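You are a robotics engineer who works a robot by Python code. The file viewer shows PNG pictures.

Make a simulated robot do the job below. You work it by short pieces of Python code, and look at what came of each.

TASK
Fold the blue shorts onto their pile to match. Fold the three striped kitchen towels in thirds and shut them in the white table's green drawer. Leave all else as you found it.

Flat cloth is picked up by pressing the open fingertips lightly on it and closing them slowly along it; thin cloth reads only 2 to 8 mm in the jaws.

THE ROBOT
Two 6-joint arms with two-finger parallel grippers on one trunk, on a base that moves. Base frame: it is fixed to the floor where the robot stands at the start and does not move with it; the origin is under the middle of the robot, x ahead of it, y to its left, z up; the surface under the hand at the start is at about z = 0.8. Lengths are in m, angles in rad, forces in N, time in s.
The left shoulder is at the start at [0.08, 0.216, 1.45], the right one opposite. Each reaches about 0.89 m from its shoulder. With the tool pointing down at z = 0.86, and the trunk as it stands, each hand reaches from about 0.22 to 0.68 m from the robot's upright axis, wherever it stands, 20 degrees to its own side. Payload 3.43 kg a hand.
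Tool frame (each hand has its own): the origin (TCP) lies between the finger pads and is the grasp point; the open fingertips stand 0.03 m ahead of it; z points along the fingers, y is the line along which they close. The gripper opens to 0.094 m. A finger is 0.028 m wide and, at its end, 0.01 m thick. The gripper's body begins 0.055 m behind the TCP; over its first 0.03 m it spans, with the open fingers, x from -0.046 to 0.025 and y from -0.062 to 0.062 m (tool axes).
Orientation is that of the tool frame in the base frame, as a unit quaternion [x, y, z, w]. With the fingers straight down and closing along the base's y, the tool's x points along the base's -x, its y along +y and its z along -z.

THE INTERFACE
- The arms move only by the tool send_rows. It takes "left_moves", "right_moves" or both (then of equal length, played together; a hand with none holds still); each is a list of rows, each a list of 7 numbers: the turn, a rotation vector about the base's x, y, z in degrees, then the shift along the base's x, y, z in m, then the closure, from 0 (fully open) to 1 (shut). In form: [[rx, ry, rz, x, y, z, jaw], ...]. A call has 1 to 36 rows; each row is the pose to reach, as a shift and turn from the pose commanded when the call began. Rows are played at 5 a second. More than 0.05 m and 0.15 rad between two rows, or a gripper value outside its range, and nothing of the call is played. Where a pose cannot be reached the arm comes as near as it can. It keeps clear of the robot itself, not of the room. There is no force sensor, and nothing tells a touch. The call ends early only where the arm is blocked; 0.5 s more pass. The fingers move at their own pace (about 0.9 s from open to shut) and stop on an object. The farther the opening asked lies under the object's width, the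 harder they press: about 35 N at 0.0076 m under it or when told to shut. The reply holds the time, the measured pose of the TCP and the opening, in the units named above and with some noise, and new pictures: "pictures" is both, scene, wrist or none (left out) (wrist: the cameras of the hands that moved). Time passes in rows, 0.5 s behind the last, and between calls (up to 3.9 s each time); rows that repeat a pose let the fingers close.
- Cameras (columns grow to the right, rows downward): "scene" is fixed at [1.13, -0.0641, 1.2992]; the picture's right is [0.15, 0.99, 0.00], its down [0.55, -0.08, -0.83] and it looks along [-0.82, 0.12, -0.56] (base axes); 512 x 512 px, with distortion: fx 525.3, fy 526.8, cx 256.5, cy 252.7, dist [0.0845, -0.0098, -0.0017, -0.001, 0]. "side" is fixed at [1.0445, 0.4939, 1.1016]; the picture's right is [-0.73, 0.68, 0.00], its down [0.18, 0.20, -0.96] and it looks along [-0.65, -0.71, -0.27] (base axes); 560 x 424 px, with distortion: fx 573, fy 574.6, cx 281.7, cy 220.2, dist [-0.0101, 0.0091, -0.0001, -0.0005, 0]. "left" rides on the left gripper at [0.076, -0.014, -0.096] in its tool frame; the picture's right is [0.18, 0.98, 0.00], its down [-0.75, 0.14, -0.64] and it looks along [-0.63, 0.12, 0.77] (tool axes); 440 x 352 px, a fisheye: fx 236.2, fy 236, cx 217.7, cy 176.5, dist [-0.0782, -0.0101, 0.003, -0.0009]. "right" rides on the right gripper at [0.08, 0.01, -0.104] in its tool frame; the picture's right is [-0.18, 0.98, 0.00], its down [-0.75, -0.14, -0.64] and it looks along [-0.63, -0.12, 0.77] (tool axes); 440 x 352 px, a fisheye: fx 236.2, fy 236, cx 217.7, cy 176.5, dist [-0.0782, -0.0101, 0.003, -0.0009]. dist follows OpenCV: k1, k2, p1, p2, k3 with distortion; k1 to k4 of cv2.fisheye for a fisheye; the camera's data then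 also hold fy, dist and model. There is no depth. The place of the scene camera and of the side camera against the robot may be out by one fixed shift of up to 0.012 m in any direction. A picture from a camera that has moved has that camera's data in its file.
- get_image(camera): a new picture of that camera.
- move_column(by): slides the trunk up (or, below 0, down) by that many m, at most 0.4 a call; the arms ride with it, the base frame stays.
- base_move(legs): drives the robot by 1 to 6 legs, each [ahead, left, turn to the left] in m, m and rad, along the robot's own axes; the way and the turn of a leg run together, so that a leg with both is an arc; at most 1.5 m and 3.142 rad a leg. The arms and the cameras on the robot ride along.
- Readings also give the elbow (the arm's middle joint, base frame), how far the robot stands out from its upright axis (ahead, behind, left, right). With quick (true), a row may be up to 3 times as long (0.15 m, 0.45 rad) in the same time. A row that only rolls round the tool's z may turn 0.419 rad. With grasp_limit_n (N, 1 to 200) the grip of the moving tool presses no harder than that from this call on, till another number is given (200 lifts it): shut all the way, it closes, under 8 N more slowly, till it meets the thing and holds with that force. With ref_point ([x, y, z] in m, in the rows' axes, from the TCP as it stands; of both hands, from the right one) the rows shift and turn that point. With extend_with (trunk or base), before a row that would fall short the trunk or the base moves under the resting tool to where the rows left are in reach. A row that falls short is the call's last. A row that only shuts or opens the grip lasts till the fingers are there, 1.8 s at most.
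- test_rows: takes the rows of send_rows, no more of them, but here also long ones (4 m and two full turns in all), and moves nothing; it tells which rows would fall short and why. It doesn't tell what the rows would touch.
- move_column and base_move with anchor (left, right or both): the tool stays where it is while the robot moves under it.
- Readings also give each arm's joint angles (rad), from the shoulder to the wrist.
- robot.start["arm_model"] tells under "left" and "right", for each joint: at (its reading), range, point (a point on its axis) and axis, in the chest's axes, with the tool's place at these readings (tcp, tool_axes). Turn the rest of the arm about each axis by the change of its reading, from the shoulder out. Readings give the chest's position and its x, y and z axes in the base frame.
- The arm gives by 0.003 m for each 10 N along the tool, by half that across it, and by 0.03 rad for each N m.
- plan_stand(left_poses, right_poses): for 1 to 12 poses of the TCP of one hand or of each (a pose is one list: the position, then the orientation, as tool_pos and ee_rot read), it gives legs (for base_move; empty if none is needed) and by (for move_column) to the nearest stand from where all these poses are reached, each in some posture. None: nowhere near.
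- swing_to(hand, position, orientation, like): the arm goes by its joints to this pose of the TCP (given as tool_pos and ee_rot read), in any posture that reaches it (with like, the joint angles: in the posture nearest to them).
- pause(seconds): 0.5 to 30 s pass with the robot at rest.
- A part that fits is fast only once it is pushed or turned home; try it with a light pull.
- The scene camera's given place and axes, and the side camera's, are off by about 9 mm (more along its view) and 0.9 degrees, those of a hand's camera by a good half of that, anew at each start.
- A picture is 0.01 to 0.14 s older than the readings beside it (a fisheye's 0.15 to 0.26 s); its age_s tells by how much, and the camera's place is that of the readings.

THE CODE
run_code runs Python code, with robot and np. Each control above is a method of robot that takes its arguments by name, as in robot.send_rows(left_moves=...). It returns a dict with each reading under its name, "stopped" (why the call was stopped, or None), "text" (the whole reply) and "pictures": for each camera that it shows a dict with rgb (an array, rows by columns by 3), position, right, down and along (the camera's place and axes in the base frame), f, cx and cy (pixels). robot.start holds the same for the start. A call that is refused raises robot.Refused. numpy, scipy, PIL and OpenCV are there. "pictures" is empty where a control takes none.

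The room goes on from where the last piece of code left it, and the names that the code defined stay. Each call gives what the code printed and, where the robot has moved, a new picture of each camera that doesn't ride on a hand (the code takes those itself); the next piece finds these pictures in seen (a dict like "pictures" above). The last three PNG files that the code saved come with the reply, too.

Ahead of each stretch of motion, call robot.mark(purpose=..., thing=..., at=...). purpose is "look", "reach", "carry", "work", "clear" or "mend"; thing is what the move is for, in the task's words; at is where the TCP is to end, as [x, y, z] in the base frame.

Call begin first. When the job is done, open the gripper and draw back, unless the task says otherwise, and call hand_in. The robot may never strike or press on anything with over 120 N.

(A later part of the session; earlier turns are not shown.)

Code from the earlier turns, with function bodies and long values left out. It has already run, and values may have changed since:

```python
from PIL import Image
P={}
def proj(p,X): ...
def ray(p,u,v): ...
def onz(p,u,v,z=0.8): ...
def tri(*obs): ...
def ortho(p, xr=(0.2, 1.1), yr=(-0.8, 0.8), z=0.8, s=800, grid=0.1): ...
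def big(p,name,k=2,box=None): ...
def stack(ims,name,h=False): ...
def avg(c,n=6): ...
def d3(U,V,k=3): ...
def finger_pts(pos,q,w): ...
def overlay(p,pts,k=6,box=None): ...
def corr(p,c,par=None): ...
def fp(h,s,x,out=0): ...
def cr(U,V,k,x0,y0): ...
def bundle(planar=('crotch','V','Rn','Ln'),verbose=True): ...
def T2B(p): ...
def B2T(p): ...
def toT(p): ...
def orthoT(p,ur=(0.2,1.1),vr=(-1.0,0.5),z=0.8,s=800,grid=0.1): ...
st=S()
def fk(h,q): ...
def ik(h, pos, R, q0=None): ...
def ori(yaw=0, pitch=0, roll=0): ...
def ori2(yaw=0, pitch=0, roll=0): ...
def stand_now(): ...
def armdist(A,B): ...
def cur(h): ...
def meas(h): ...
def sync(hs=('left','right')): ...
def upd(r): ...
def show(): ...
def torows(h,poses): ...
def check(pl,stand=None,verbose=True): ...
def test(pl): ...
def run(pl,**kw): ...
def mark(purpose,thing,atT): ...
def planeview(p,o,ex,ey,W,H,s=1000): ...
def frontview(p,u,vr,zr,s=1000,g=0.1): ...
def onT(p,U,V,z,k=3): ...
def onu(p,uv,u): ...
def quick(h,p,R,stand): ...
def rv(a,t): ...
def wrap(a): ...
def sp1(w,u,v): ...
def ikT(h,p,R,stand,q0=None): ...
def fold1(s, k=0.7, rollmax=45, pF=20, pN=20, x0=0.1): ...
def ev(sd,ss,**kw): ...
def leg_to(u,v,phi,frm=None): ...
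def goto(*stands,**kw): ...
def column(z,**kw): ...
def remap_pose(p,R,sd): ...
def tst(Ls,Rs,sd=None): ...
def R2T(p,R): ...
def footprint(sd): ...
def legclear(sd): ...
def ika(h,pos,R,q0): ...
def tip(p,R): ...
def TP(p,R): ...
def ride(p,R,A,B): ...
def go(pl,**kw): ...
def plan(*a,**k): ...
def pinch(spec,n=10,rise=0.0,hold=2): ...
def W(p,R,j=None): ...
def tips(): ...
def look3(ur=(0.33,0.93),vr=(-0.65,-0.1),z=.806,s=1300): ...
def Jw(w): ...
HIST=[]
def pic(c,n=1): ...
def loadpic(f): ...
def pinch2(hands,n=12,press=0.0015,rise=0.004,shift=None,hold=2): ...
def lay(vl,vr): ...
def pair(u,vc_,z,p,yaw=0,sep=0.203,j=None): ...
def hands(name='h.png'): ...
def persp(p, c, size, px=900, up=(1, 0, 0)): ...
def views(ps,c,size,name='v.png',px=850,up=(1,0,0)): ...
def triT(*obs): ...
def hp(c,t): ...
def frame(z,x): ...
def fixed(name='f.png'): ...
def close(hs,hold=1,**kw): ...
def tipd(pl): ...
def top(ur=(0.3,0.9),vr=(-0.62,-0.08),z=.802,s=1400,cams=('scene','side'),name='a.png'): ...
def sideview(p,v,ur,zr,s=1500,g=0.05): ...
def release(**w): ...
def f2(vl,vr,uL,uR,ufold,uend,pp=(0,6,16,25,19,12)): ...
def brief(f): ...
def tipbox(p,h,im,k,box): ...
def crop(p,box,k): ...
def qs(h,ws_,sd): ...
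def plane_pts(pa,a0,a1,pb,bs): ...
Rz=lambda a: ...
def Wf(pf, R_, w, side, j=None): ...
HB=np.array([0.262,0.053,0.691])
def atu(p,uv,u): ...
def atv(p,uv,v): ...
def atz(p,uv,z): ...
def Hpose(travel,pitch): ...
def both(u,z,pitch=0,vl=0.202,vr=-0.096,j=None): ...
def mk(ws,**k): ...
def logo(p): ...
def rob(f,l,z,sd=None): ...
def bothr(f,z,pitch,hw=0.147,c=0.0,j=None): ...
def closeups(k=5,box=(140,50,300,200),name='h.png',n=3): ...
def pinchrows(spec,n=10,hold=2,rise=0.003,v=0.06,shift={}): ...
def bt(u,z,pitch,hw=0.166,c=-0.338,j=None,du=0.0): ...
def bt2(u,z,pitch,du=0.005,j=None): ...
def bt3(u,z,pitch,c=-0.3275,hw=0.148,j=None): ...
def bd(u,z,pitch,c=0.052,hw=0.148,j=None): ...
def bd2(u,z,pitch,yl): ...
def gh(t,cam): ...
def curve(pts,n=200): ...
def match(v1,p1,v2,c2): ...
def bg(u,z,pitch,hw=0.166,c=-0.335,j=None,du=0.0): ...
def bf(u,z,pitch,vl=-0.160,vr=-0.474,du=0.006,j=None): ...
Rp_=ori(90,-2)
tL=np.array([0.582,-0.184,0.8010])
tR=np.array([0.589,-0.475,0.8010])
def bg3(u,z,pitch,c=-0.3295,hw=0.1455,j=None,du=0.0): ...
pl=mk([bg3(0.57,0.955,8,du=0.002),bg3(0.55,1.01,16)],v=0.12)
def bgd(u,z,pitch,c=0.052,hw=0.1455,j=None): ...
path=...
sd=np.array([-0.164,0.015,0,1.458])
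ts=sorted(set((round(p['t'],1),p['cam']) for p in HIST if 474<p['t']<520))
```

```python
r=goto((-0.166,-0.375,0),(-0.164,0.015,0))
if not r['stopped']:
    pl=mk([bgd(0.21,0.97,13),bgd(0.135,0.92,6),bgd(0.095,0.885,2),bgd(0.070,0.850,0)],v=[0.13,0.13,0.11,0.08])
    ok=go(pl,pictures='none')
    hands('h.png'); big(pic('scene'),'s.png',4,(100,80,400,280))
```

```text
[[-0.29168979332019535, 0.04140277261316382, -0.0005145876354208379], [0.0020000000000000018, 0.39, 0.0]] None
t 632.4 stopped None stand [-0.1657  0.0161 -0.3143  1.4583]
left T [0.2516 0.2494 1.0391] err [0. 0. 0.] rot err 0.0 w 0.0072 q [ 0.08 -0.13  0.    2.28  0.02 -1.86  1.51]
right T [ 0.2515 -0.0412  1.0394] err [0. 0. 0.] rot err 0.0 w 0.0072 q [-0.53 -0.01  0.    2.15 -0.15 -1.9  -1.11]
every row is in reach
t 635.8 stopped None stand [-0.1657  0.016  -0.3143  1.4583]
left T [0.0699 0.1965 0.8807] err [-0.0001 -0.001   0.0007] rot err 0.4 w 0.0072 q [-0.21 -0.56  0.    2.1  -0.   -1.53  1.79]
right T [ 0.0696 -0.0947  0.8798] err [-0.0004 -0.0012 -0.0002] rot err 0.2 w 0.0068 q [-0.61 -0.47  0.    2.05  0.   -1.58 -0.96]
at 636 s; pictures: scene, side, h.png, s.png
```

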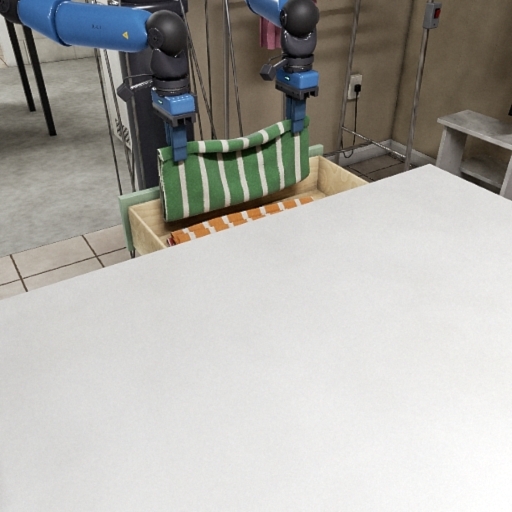

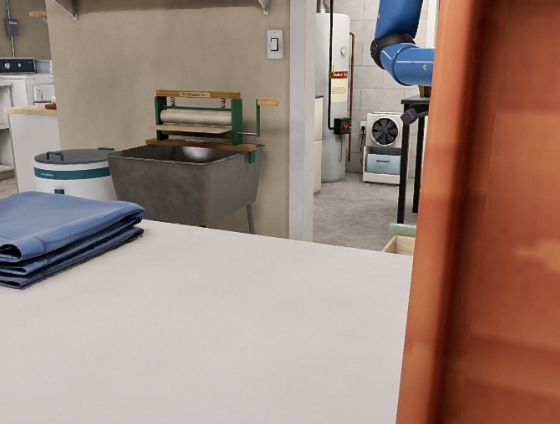

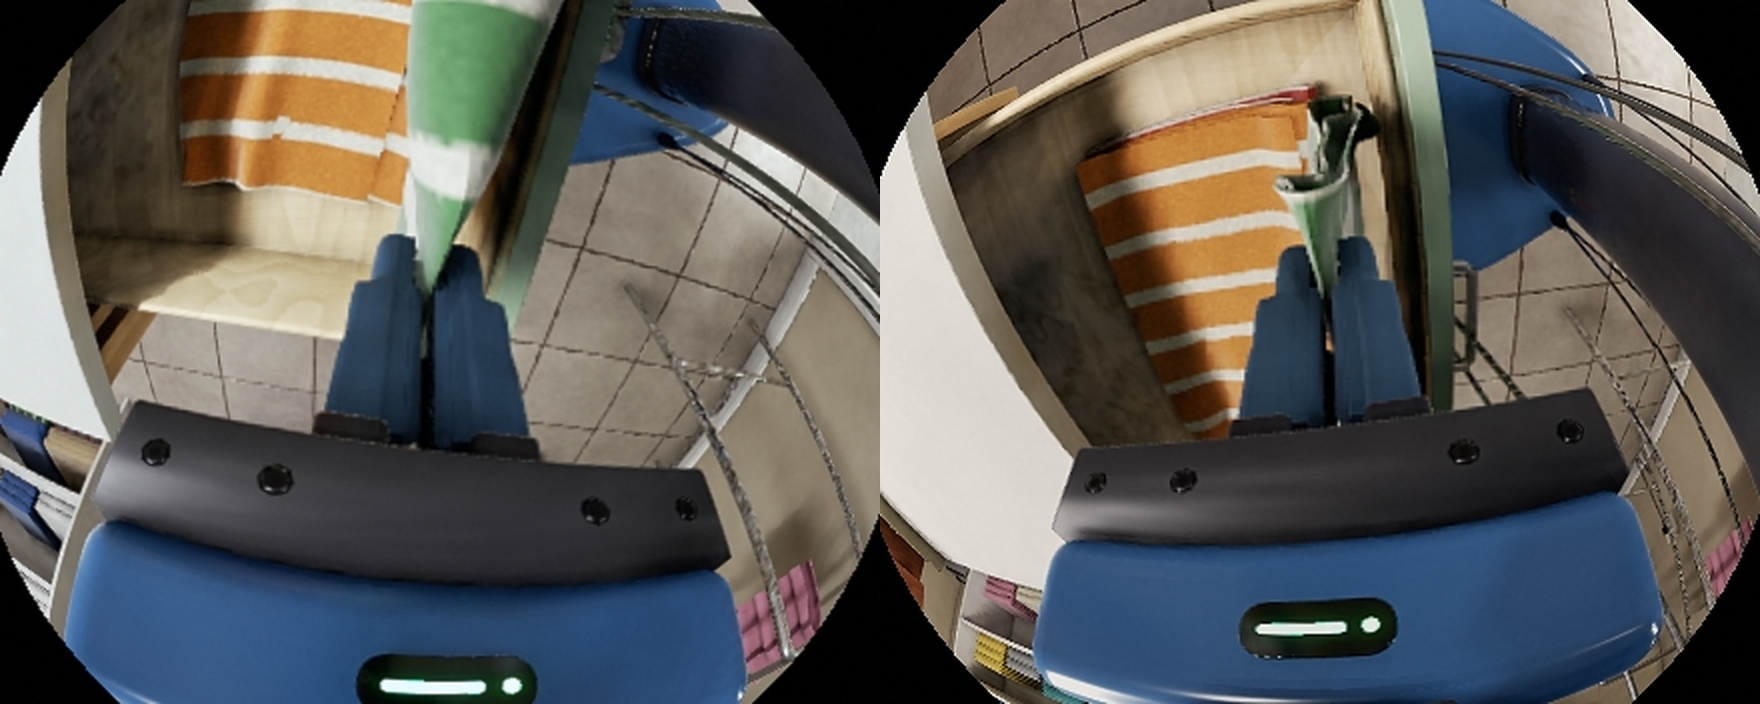

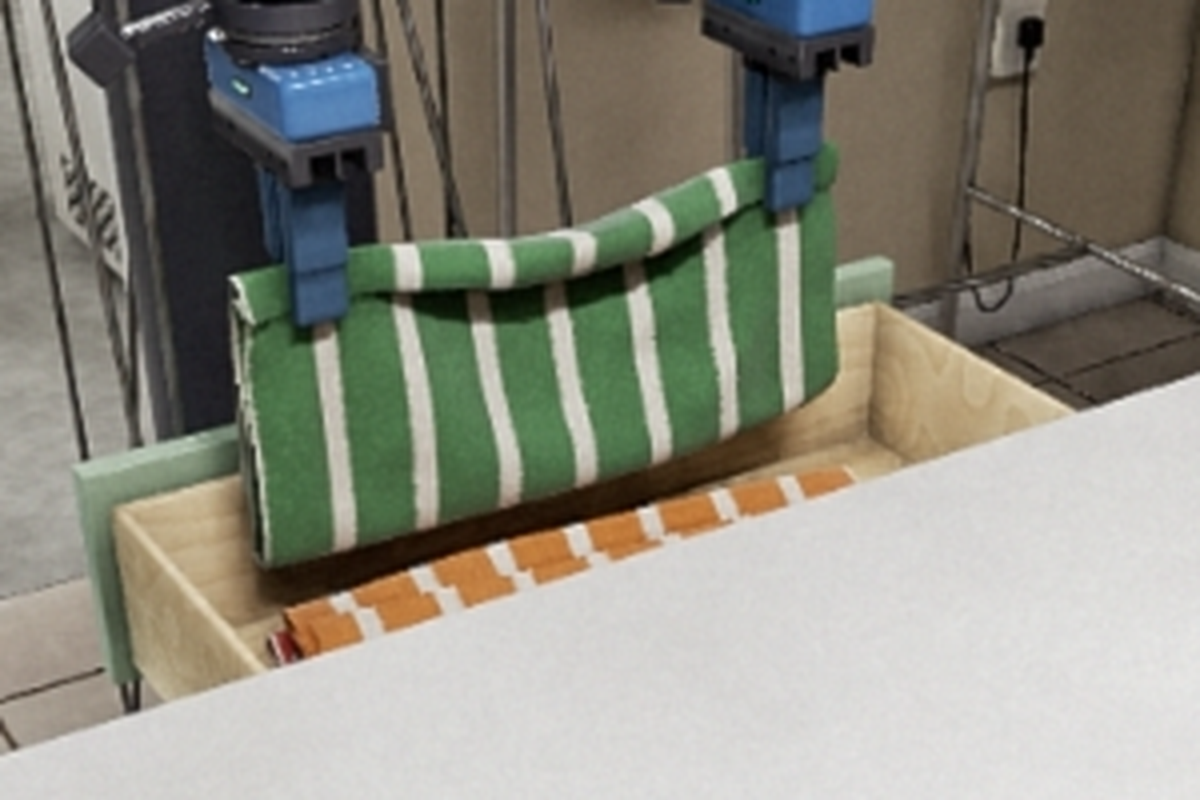

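```python
for c in('scene','left','right'): P[c]=pic(c,3)
print('green bottom',triT((P['scene'],165.5,221.3),(P['right'],227,50)))
print('orange corner',triT((P['scene'],171.7,232.5),(P['right'],213,51)))
a=Image.fromarray(P['right']['rgb']).crop((90,20,270,120)).resize((1440,800),Image.BICUBIC); a.save('c.png')
stack([orthoT(P[c],(0.0,0.32),(-0.22,0.32),.682,1600,.05) for c in('left','right')],'b.png',True)
stack([Image.fromarray(gh(t,c)['rgb']).resize((660,528),Image.LANCZOS) for t,c in((482.3,'right'),(486.3,'right'),(489.8,'right'))],'d.png',True)
```

```text
green bottom (array([ 0.0569, -0.1311,  0.7007]), [0.0025, 0.0025])
orange corner (array([ 0.0749, -0.1282,  0.6799]), [0.0009, 0.0009])
at 636 s; pictures: c.png, b.png, d.png
```

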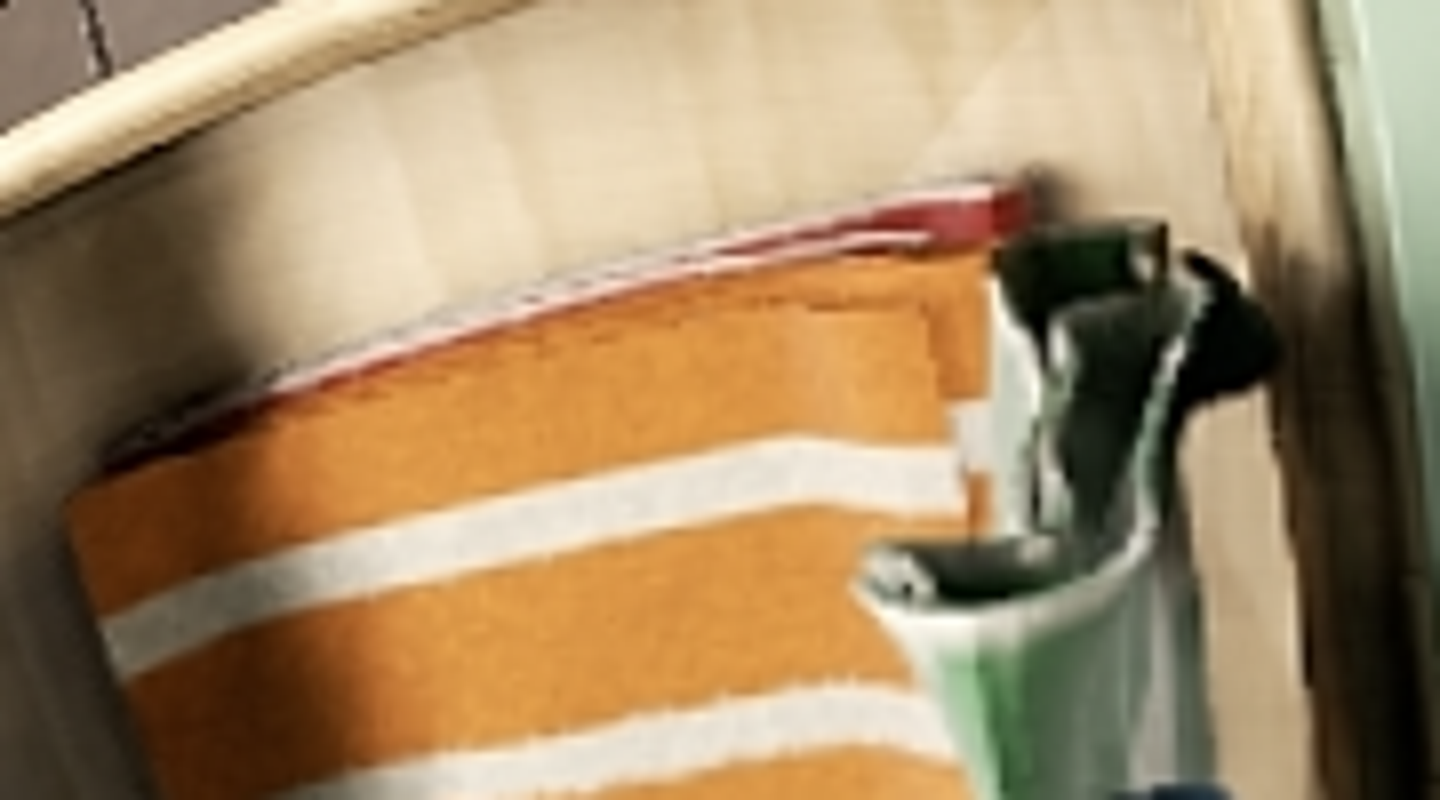

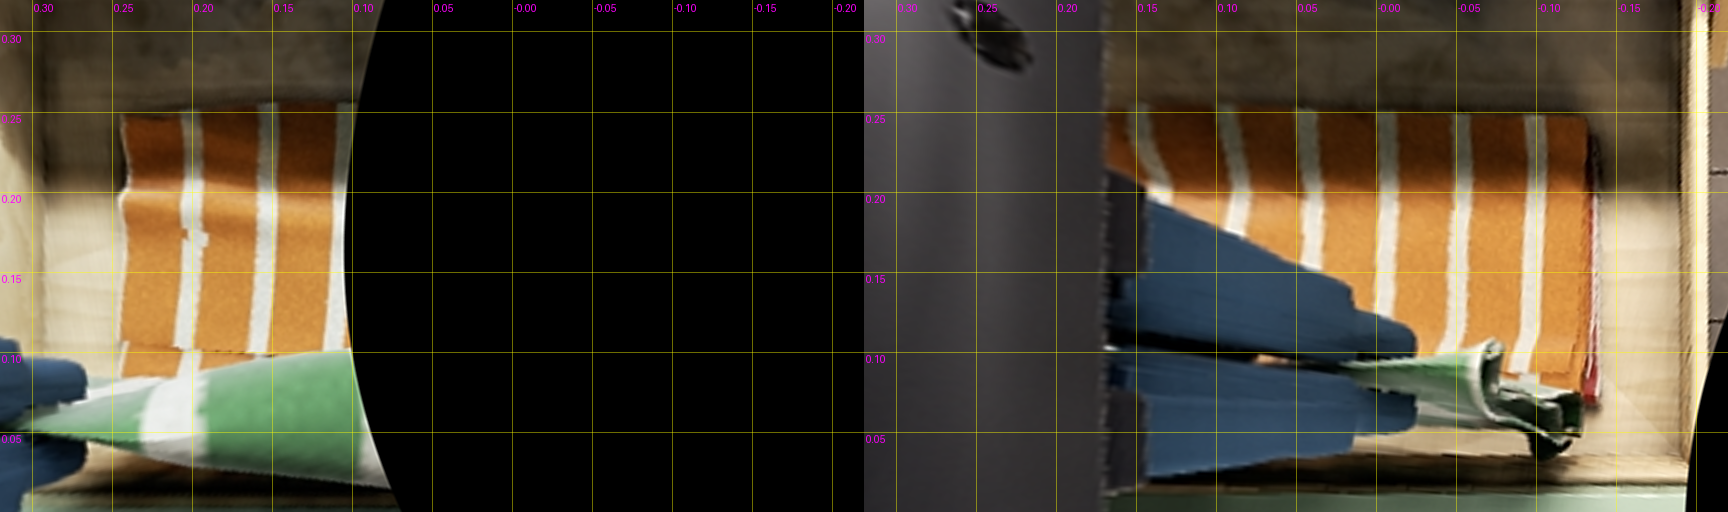

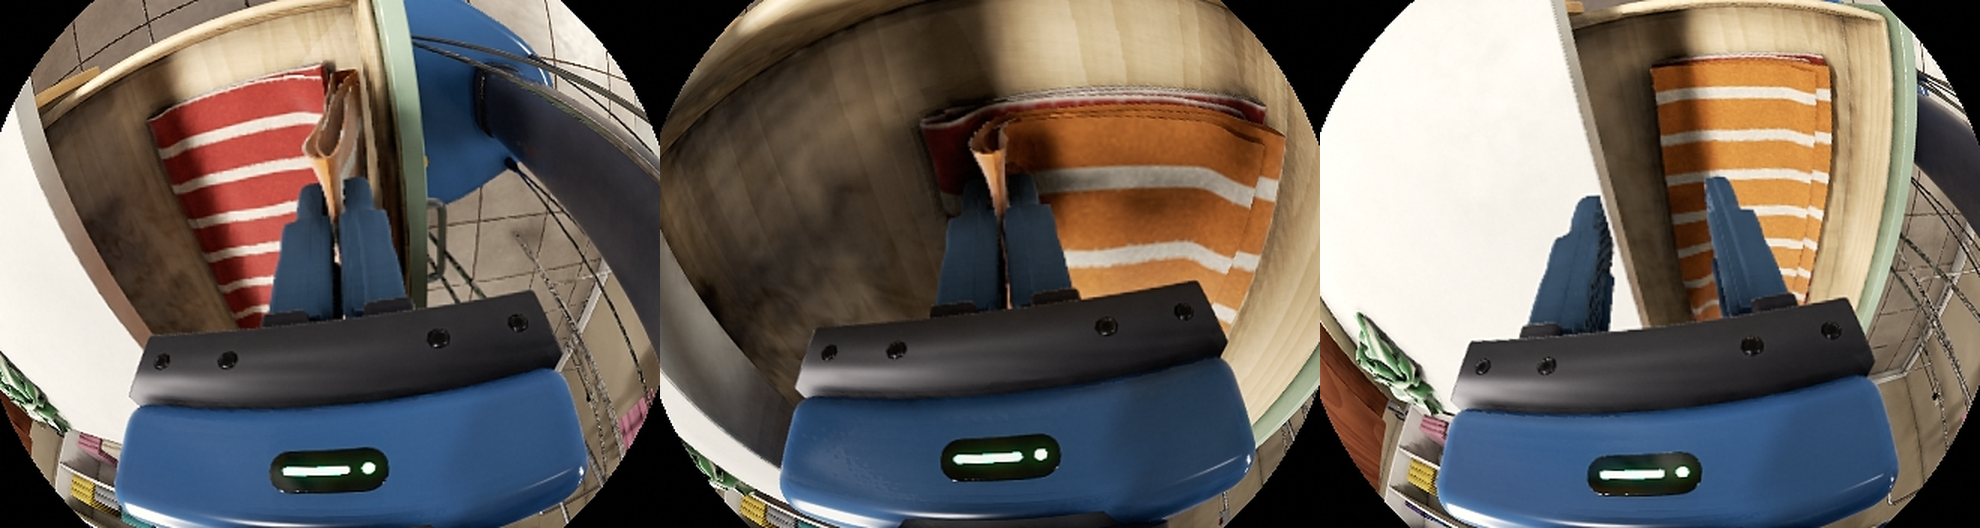

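```python
c2=0.054
pl=mk([bgd(0.082,0.828,0,c2),bgd(0.098,0.812,0,c2),bgd(0.142,0.778,0,c2),bgd(0.190,0.728,1,c2),bgd(0.214,0.691,2,c2)],v=[0.07,0.08,0.11,0.11,0.07])
ok=go(pl,pictures='none')
for c in('left','right'): P[c]=pic(c,3)
hands('h.png'); big(pic('scene'),'s.png',4,(100,80,400,280))
stack([orthoT(P[c],(0.0,0.32),(-0.22,0.32),.69,1600,.05) for c in('left','right')],'b.png',True)
```

```text
every row is in reach
t 639.3 stopped None stand [-0.1657  0.016  -0.3143  1.4583]
left T [0.2135 0.1982 0.7214] err [ 0.0006 -0.0013  0.0004] rot err 0.2 w 0.0072 q [-0.1  -0.05  0.    1.19 -0.   -1.1   1.68]
right T [ 0.2133 -0.0926  0.7211] err [ 0.0003 -0.0011  0.0001] rot err 0.1 w 0.0068 q [-0.37  0.    0.    1.12 -0.01 -1.09 -1.2 ]
at 639 s; pictures: scene, side, h.png, s.png, b.png
```

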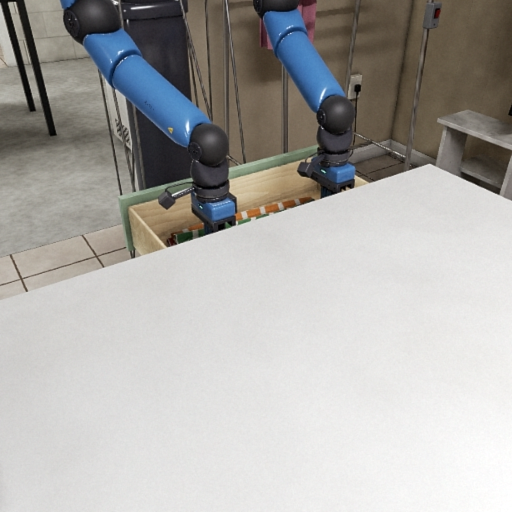

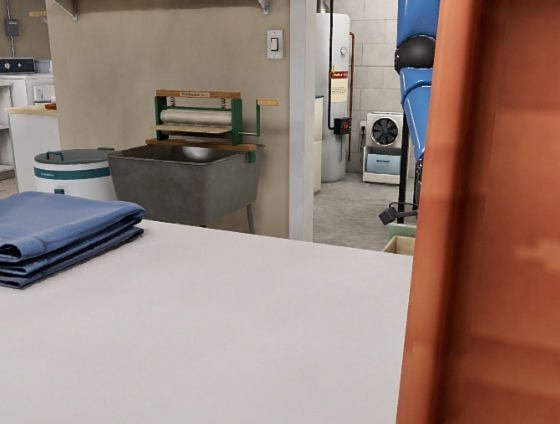

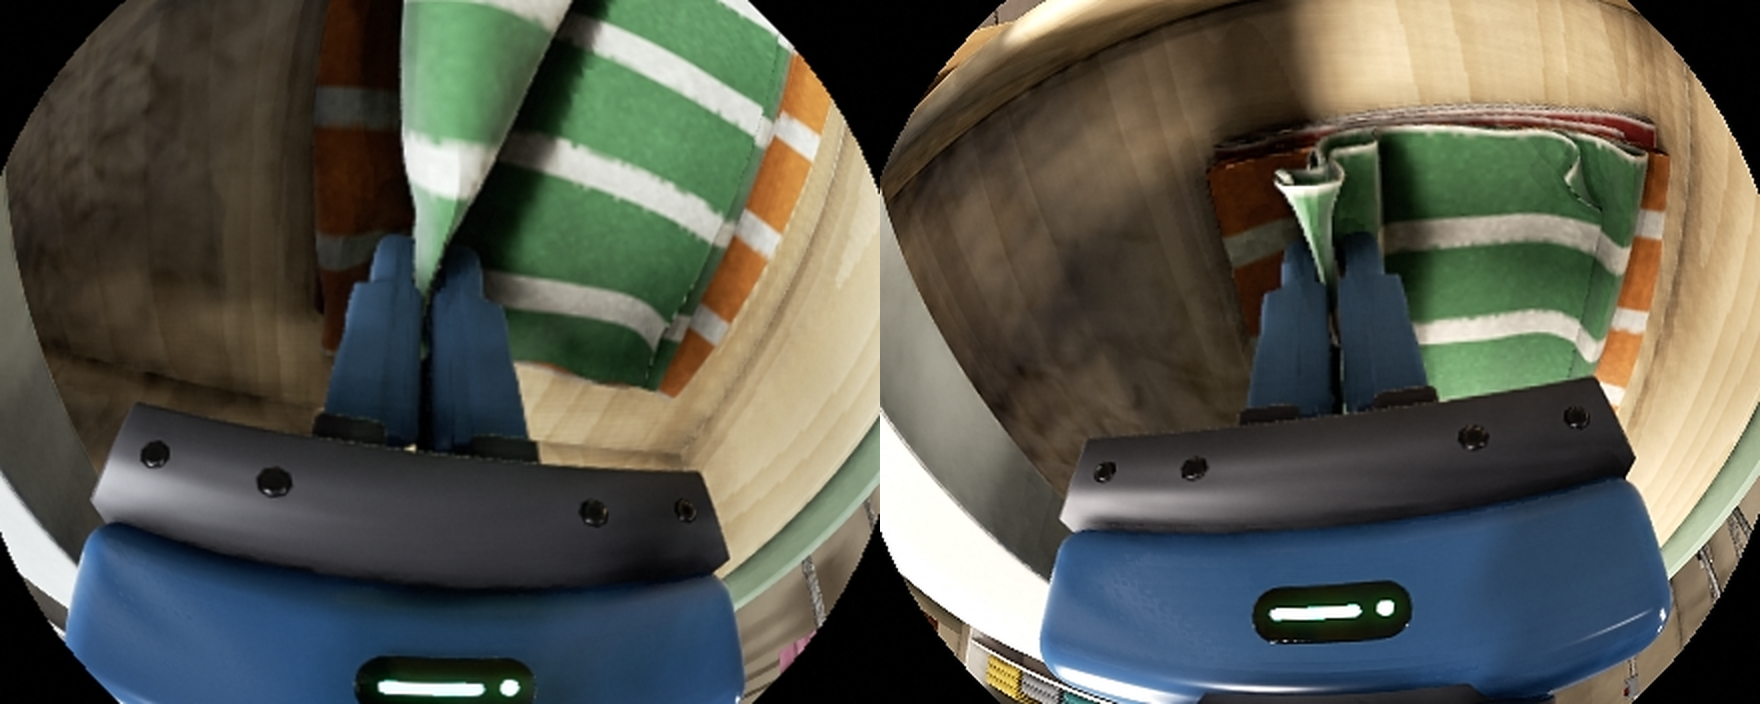

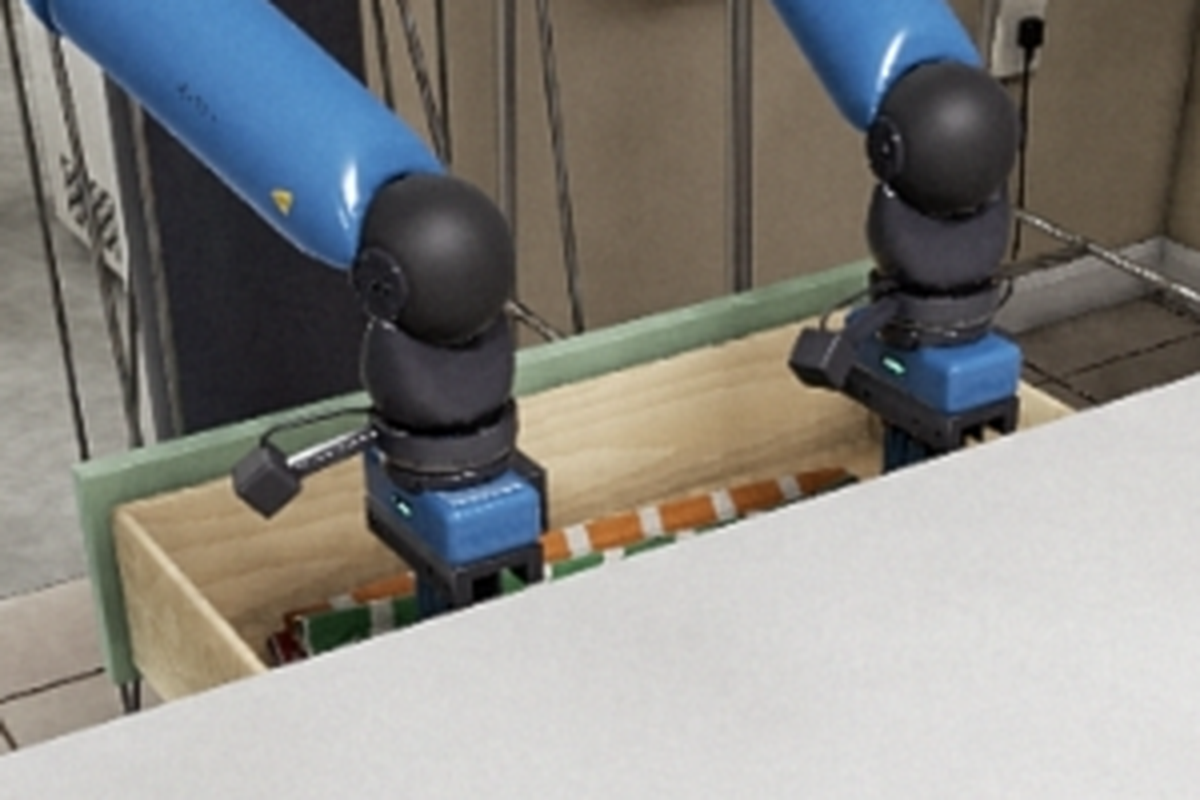

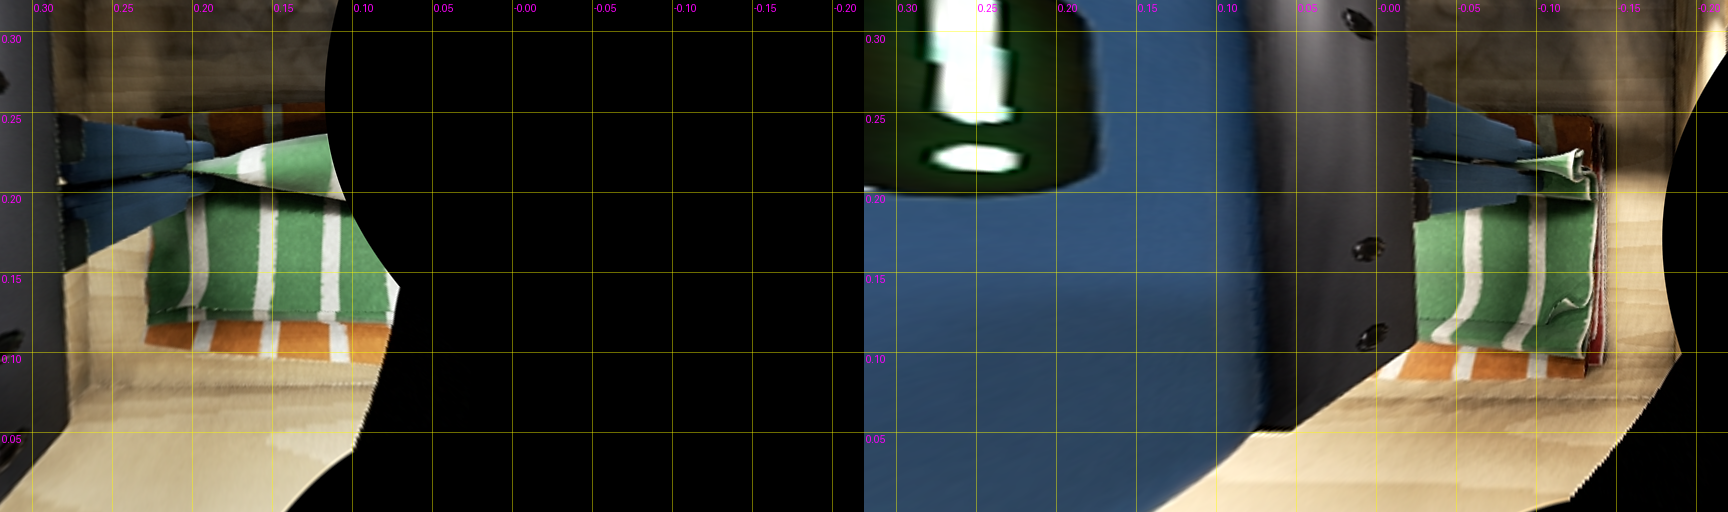

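```python
pl=mk([bgd(0.237,0.697,13,c2)],v=0.05,w=0.3)
ok=go(pl,pictures='none')
for c in('left','right'): P[c]=pic(c,3)
hands('h.png')
stack([orthoT(P[c],(0.0,0.32),(-0.22,0.32),.69,1600,.05) for c in('left','right')],'b.png',True)
```

```text
every row is in reach
t 641.0 stopped None stand [-0.1657  0.016  -0.3143  1.4583]
left T [0.2303 0.1983 0.727 ] err [ 0.     -0.0012  0.0008] rot err 0.2 w 0.0072 q [-0.11 -0.12  0.    1.25 -0.03 -0.91  1.7 ]
right T [ 0.2302 -0.0925  0.7258] err [-0.     -0.001  -0.0004] rot err 0.3 w 0.0068 q [-0.39 -0.05  0.    1.18 -0.1  -0.92 -1.13]
at 641 s; pictures: scene, side, h.png, b.png
```

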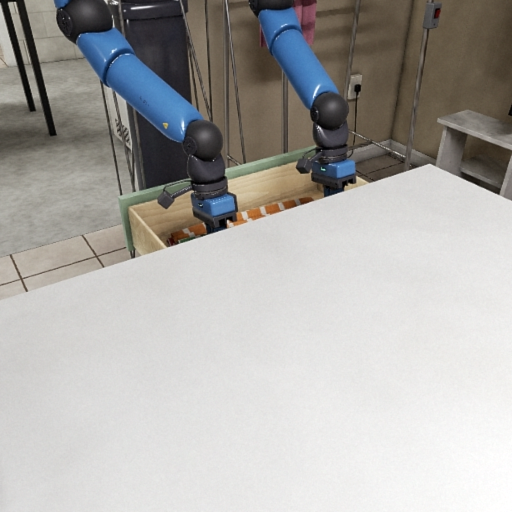

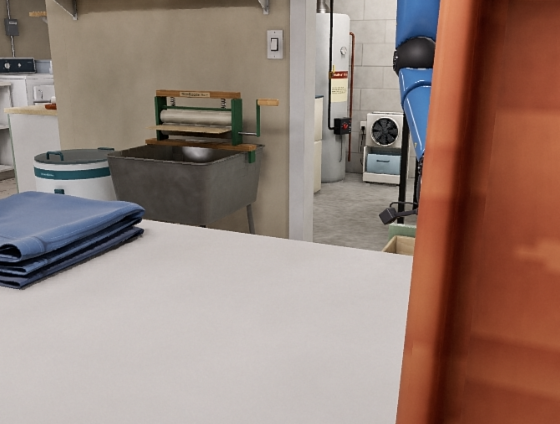

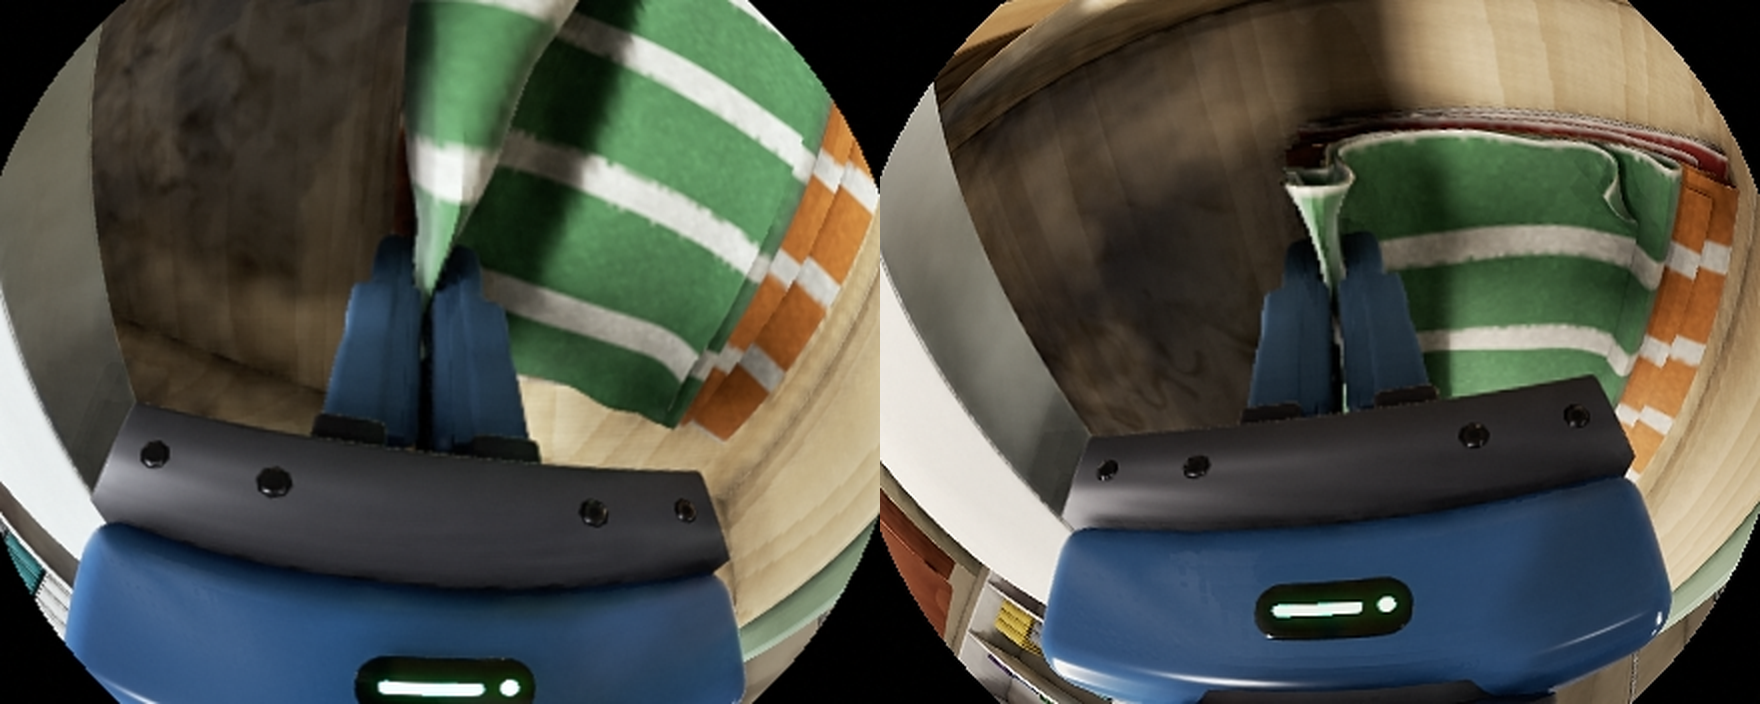

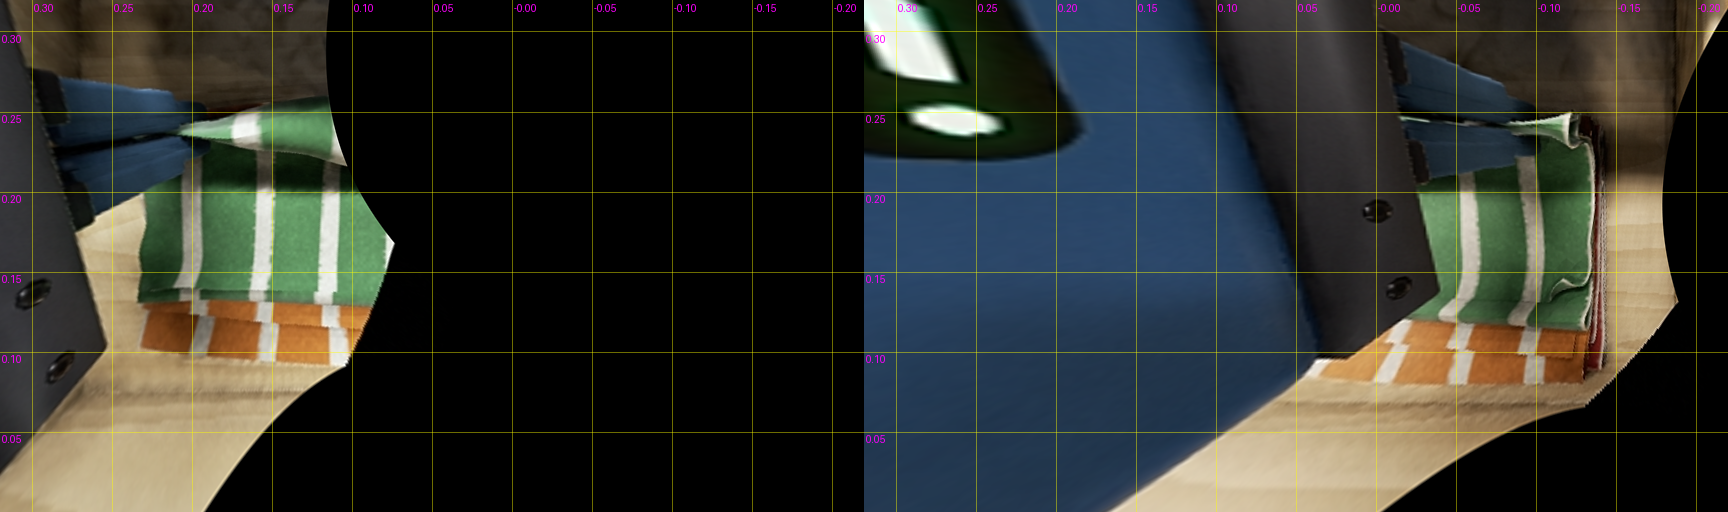

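```python
mark('clear','green striped kitchen towel',[0.20,0.054,0.84])
run(mk([bgd(0.236,0.703,13,c2)],v=0.05),pictures='none') if False else None
release(left=0.040,right=0.040)
hands('h0.png')
pl=mk([bgd(0.228,0.735,13,c2),bgd(0.205,0.81,10,c2)],v=[0.07,0.13])
ok=go(pl,pictures='none')
for c in('left','right'): P[c]=pic(c,3)
hands('h.png')
stack([orthoT(P[c],(0.0,0.34),(-0.22,0.32),.69,1600,.05) for c in('left','right')],'b.png',True)
```

```text
t 642.0 stopped None stand [-0.1657  0.016  -0.3143  1.4583]
left T [0.2304 0.1983 0.7268] err [ 0.0002 -0.0012  0.0006] rot err 0.2 w 0.0403 q [-0.11 -0.12  0.    1.25 -0.03 -0.91  1.7 ]
right T [ 0.2303 -0.0926  0.7266] err [ 0.0001 -0.0011  0.0004] rot err 0.3 w 0.0399 q [-0.39 -0.05  0.    1.19 -0.1  -0.93 -1.13]
every row is in reach
t 644.3 stopped None stand [-0.1657  0.016  -0.3143  1.4583]
left T [0.1999 0.1984 0.8396] err [ 0.0001 -0.0011  0.0001] rot err 0.2 w 0.0403 q [-0.12 -0.29  0.    1.79 -0.02 -1.33  1.7 ]
right T [ 0.1993 -0.0928  0.8393] err [-0.0005 -0.0013 -0.0002] rot err 0.2 w 0.0399 q [-0.42 -0.23  0.    1.74 -0.07 -1.35 -1.14]
at 644 s; pictures: scene, side, h0.png, h.png, b.png
```

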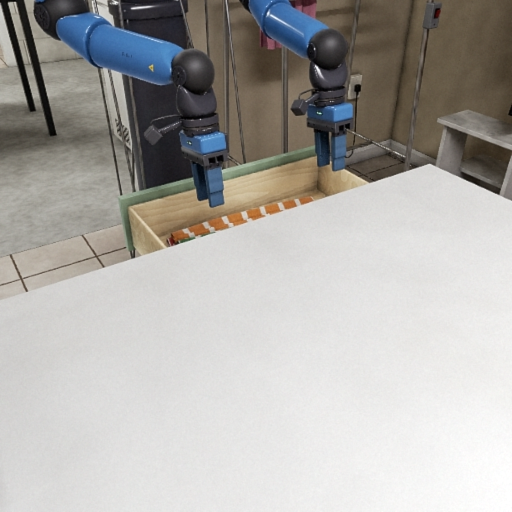

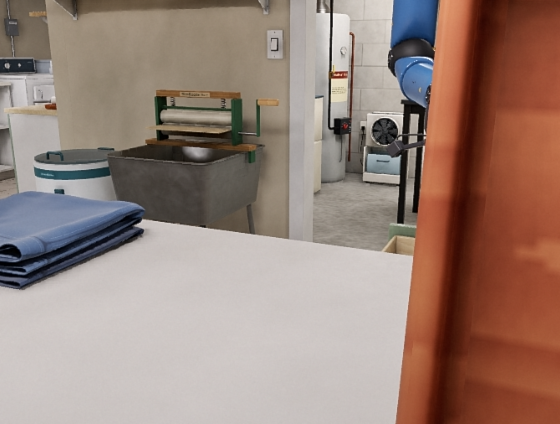

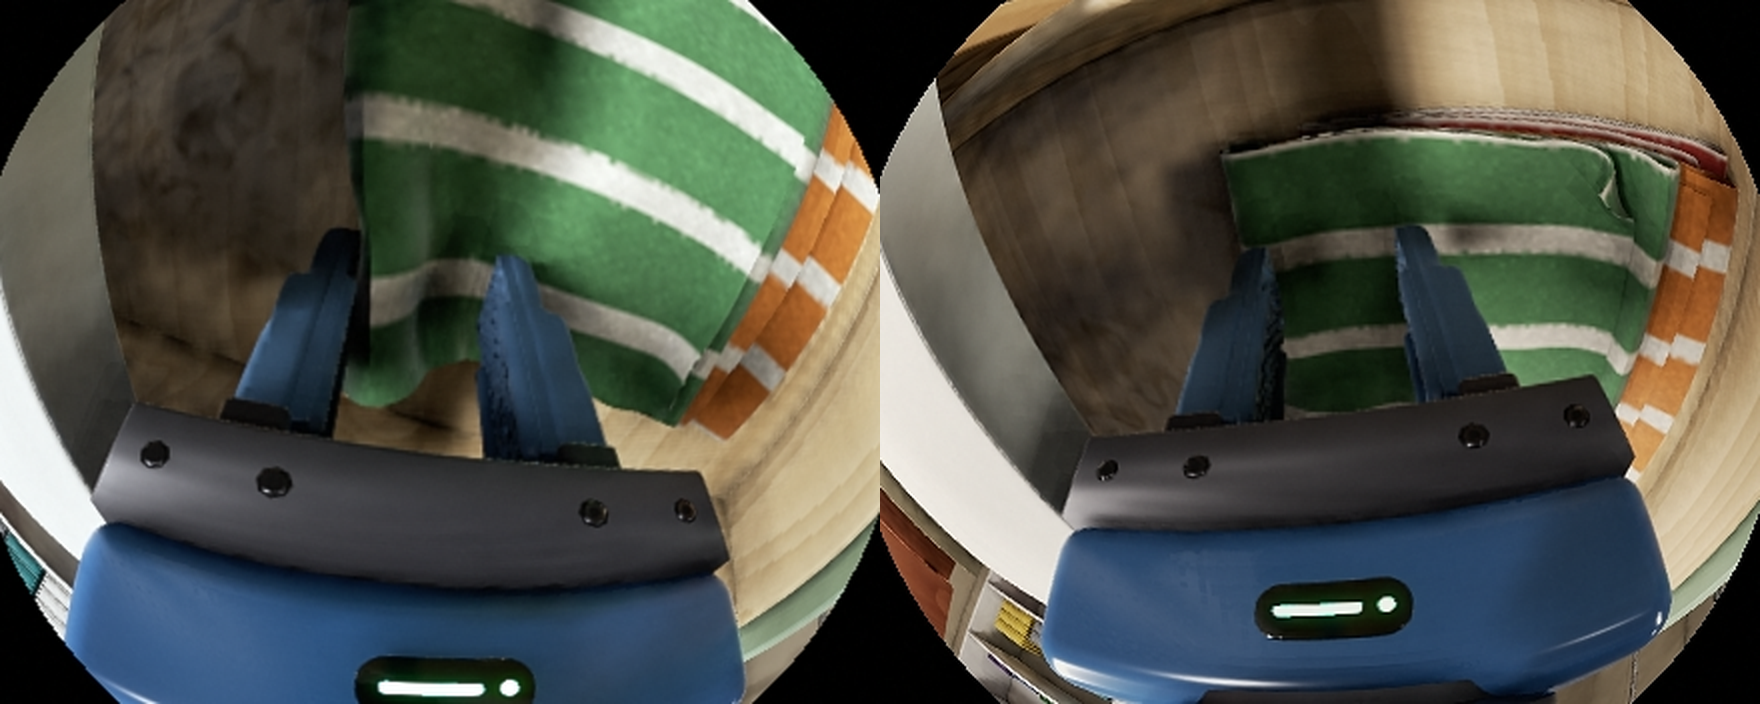

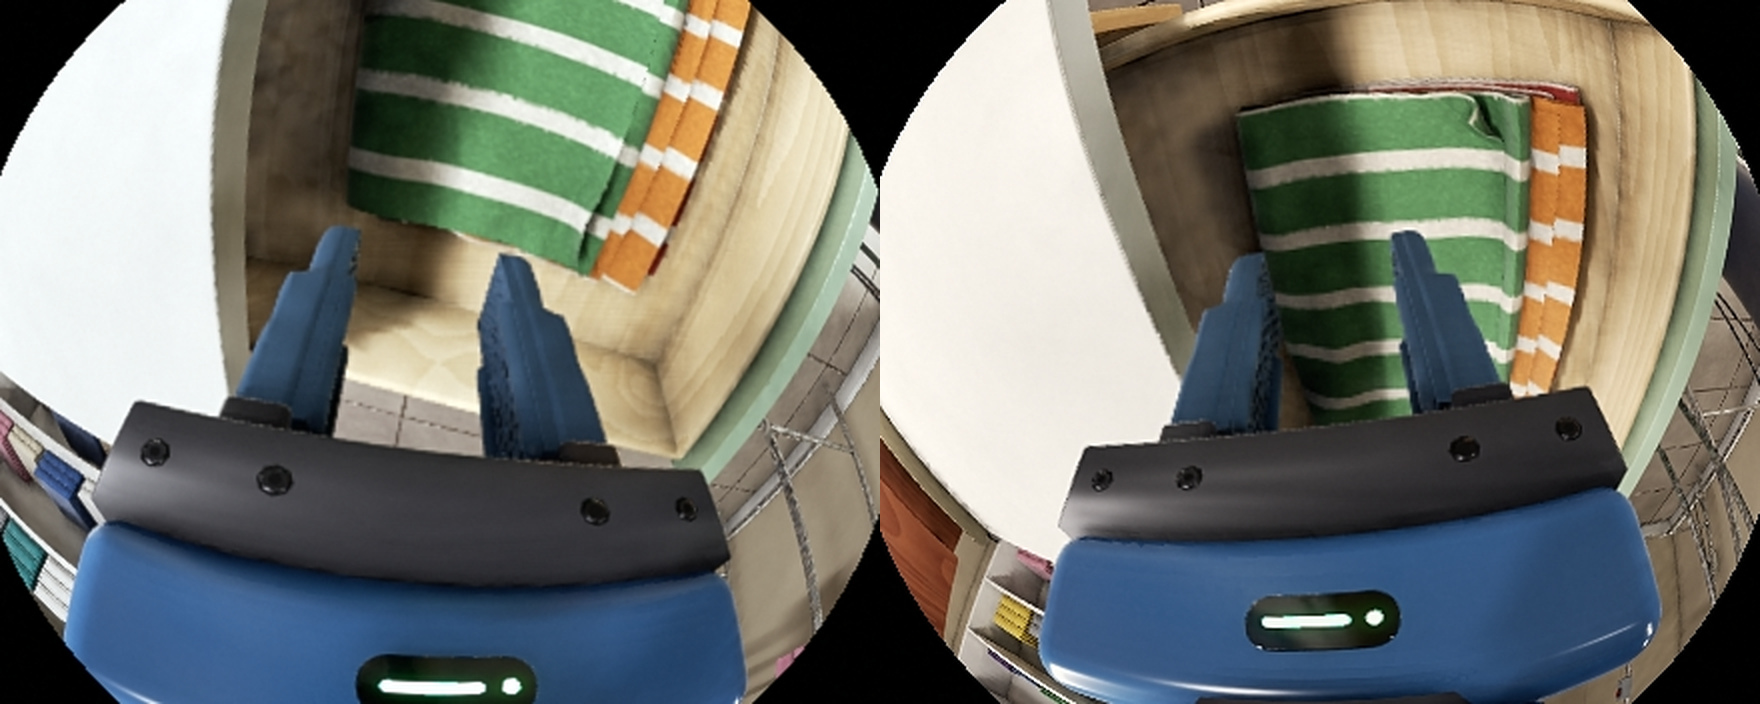

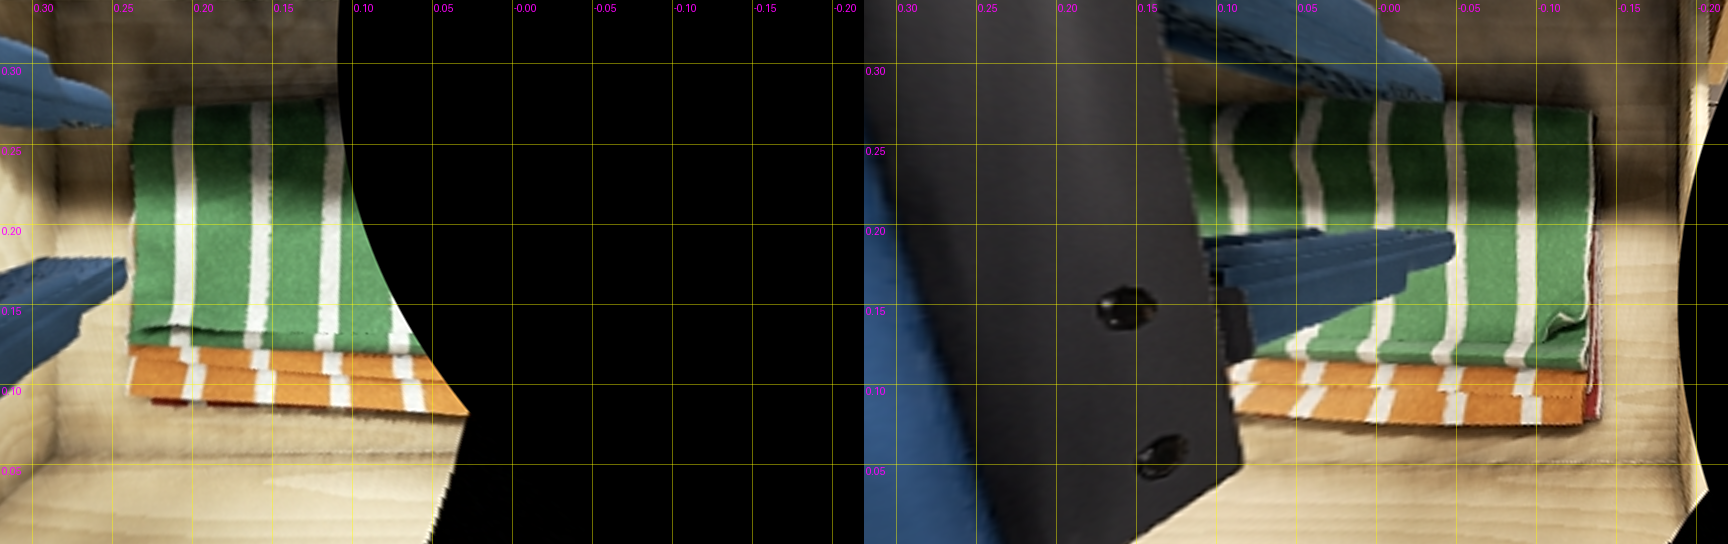

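```python
a=Image.fromarray(gh(642.0,'right')['rgb']).crop((150,40,440,130)).resize((1740,540),Image.BICUBIC)
b=Image.fromarray(pic('right',5)['rgb']).crop((160,30,370,95)).resize((1740,540),Image.BICUBIC)
im=Image.new('RGB',(1740,1080)); im.paste(a,(0,0)); im.paste(b,(0,540)); im.save('c.png')
p0=gh(642.0,'right'); p1=P['right']
print('far right',triT((p0,(1223-880)/2,154/2),(p1,(1238-880)/2,113/2)))
print('near right',triT((p0,(1680-880)/2,168/2),(p1,(1529-880)/2,99/2)))
p0=gh(642.0,'left'); p1=P['left']
print('near left',triT((p0,678/2,428/2),(p1,589/2,275/2)), 'far left',atz(p1,(348/2,208/2),0.668))
print(HB); print(st.r['text'][-900:])
```

```text
far right (array([ 0.2716, -0.134 ,  0.6838]), [0.0004, 0.0004])
near right (array([ 0.1053, -0.1276,  0.6771]), [0.0001, 0.0001])
near left (array([0.1197, 0.2446, 0.6763]), [0.0007, 0.0007]) far left [0.2762 0.247  0.668 ]
[0.262 0.053 0.691]
clock: 644.3
left_tool_pos: [0.1065, 0.2607, 0.8396]
left_ee_rot: [0.831, -0.549, 0.047, -0.073]
left_width: 0.0403
left_joint angles: [-0.122, -0.286, 0.0, 1.789, -0.024, -1.33, 1.703]
left_elbow: [-0.229, 0.161, 1.1]
right_tool_pos: [0.2197, -0.0075, 0.8393]
right_ee_rot: [0.831, -0.55, 0.049, -0.074]
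right_width: 0.0399
right_joint angles: [-0.422, -0.227, 0.0, 1.738, -0.073, -1.349, -1.145]
right_elbow: [-0.029, -0.252, 1.097]
left joints allow a turn about the tool's z of: [4.712, -1.222]
right joints allow a turn about the tool's z of: [4.014, -1.745]
trunk travel left (down, up): [-0.79, 0.05]
robot x, y, heading: [-0.1588, -0.05, 0.396]
stands out: [0.4, 0.38, 0.37, 0.36]
chest position: [-0.1548, -0.0504, 1.4583]
chest axes: [[0.9225, 0.386, -0.0001], [-0.386, 0.9225, 0.0], [0.0001, 0.0, 1.0]]
at 644 s; pictures: c.png
```

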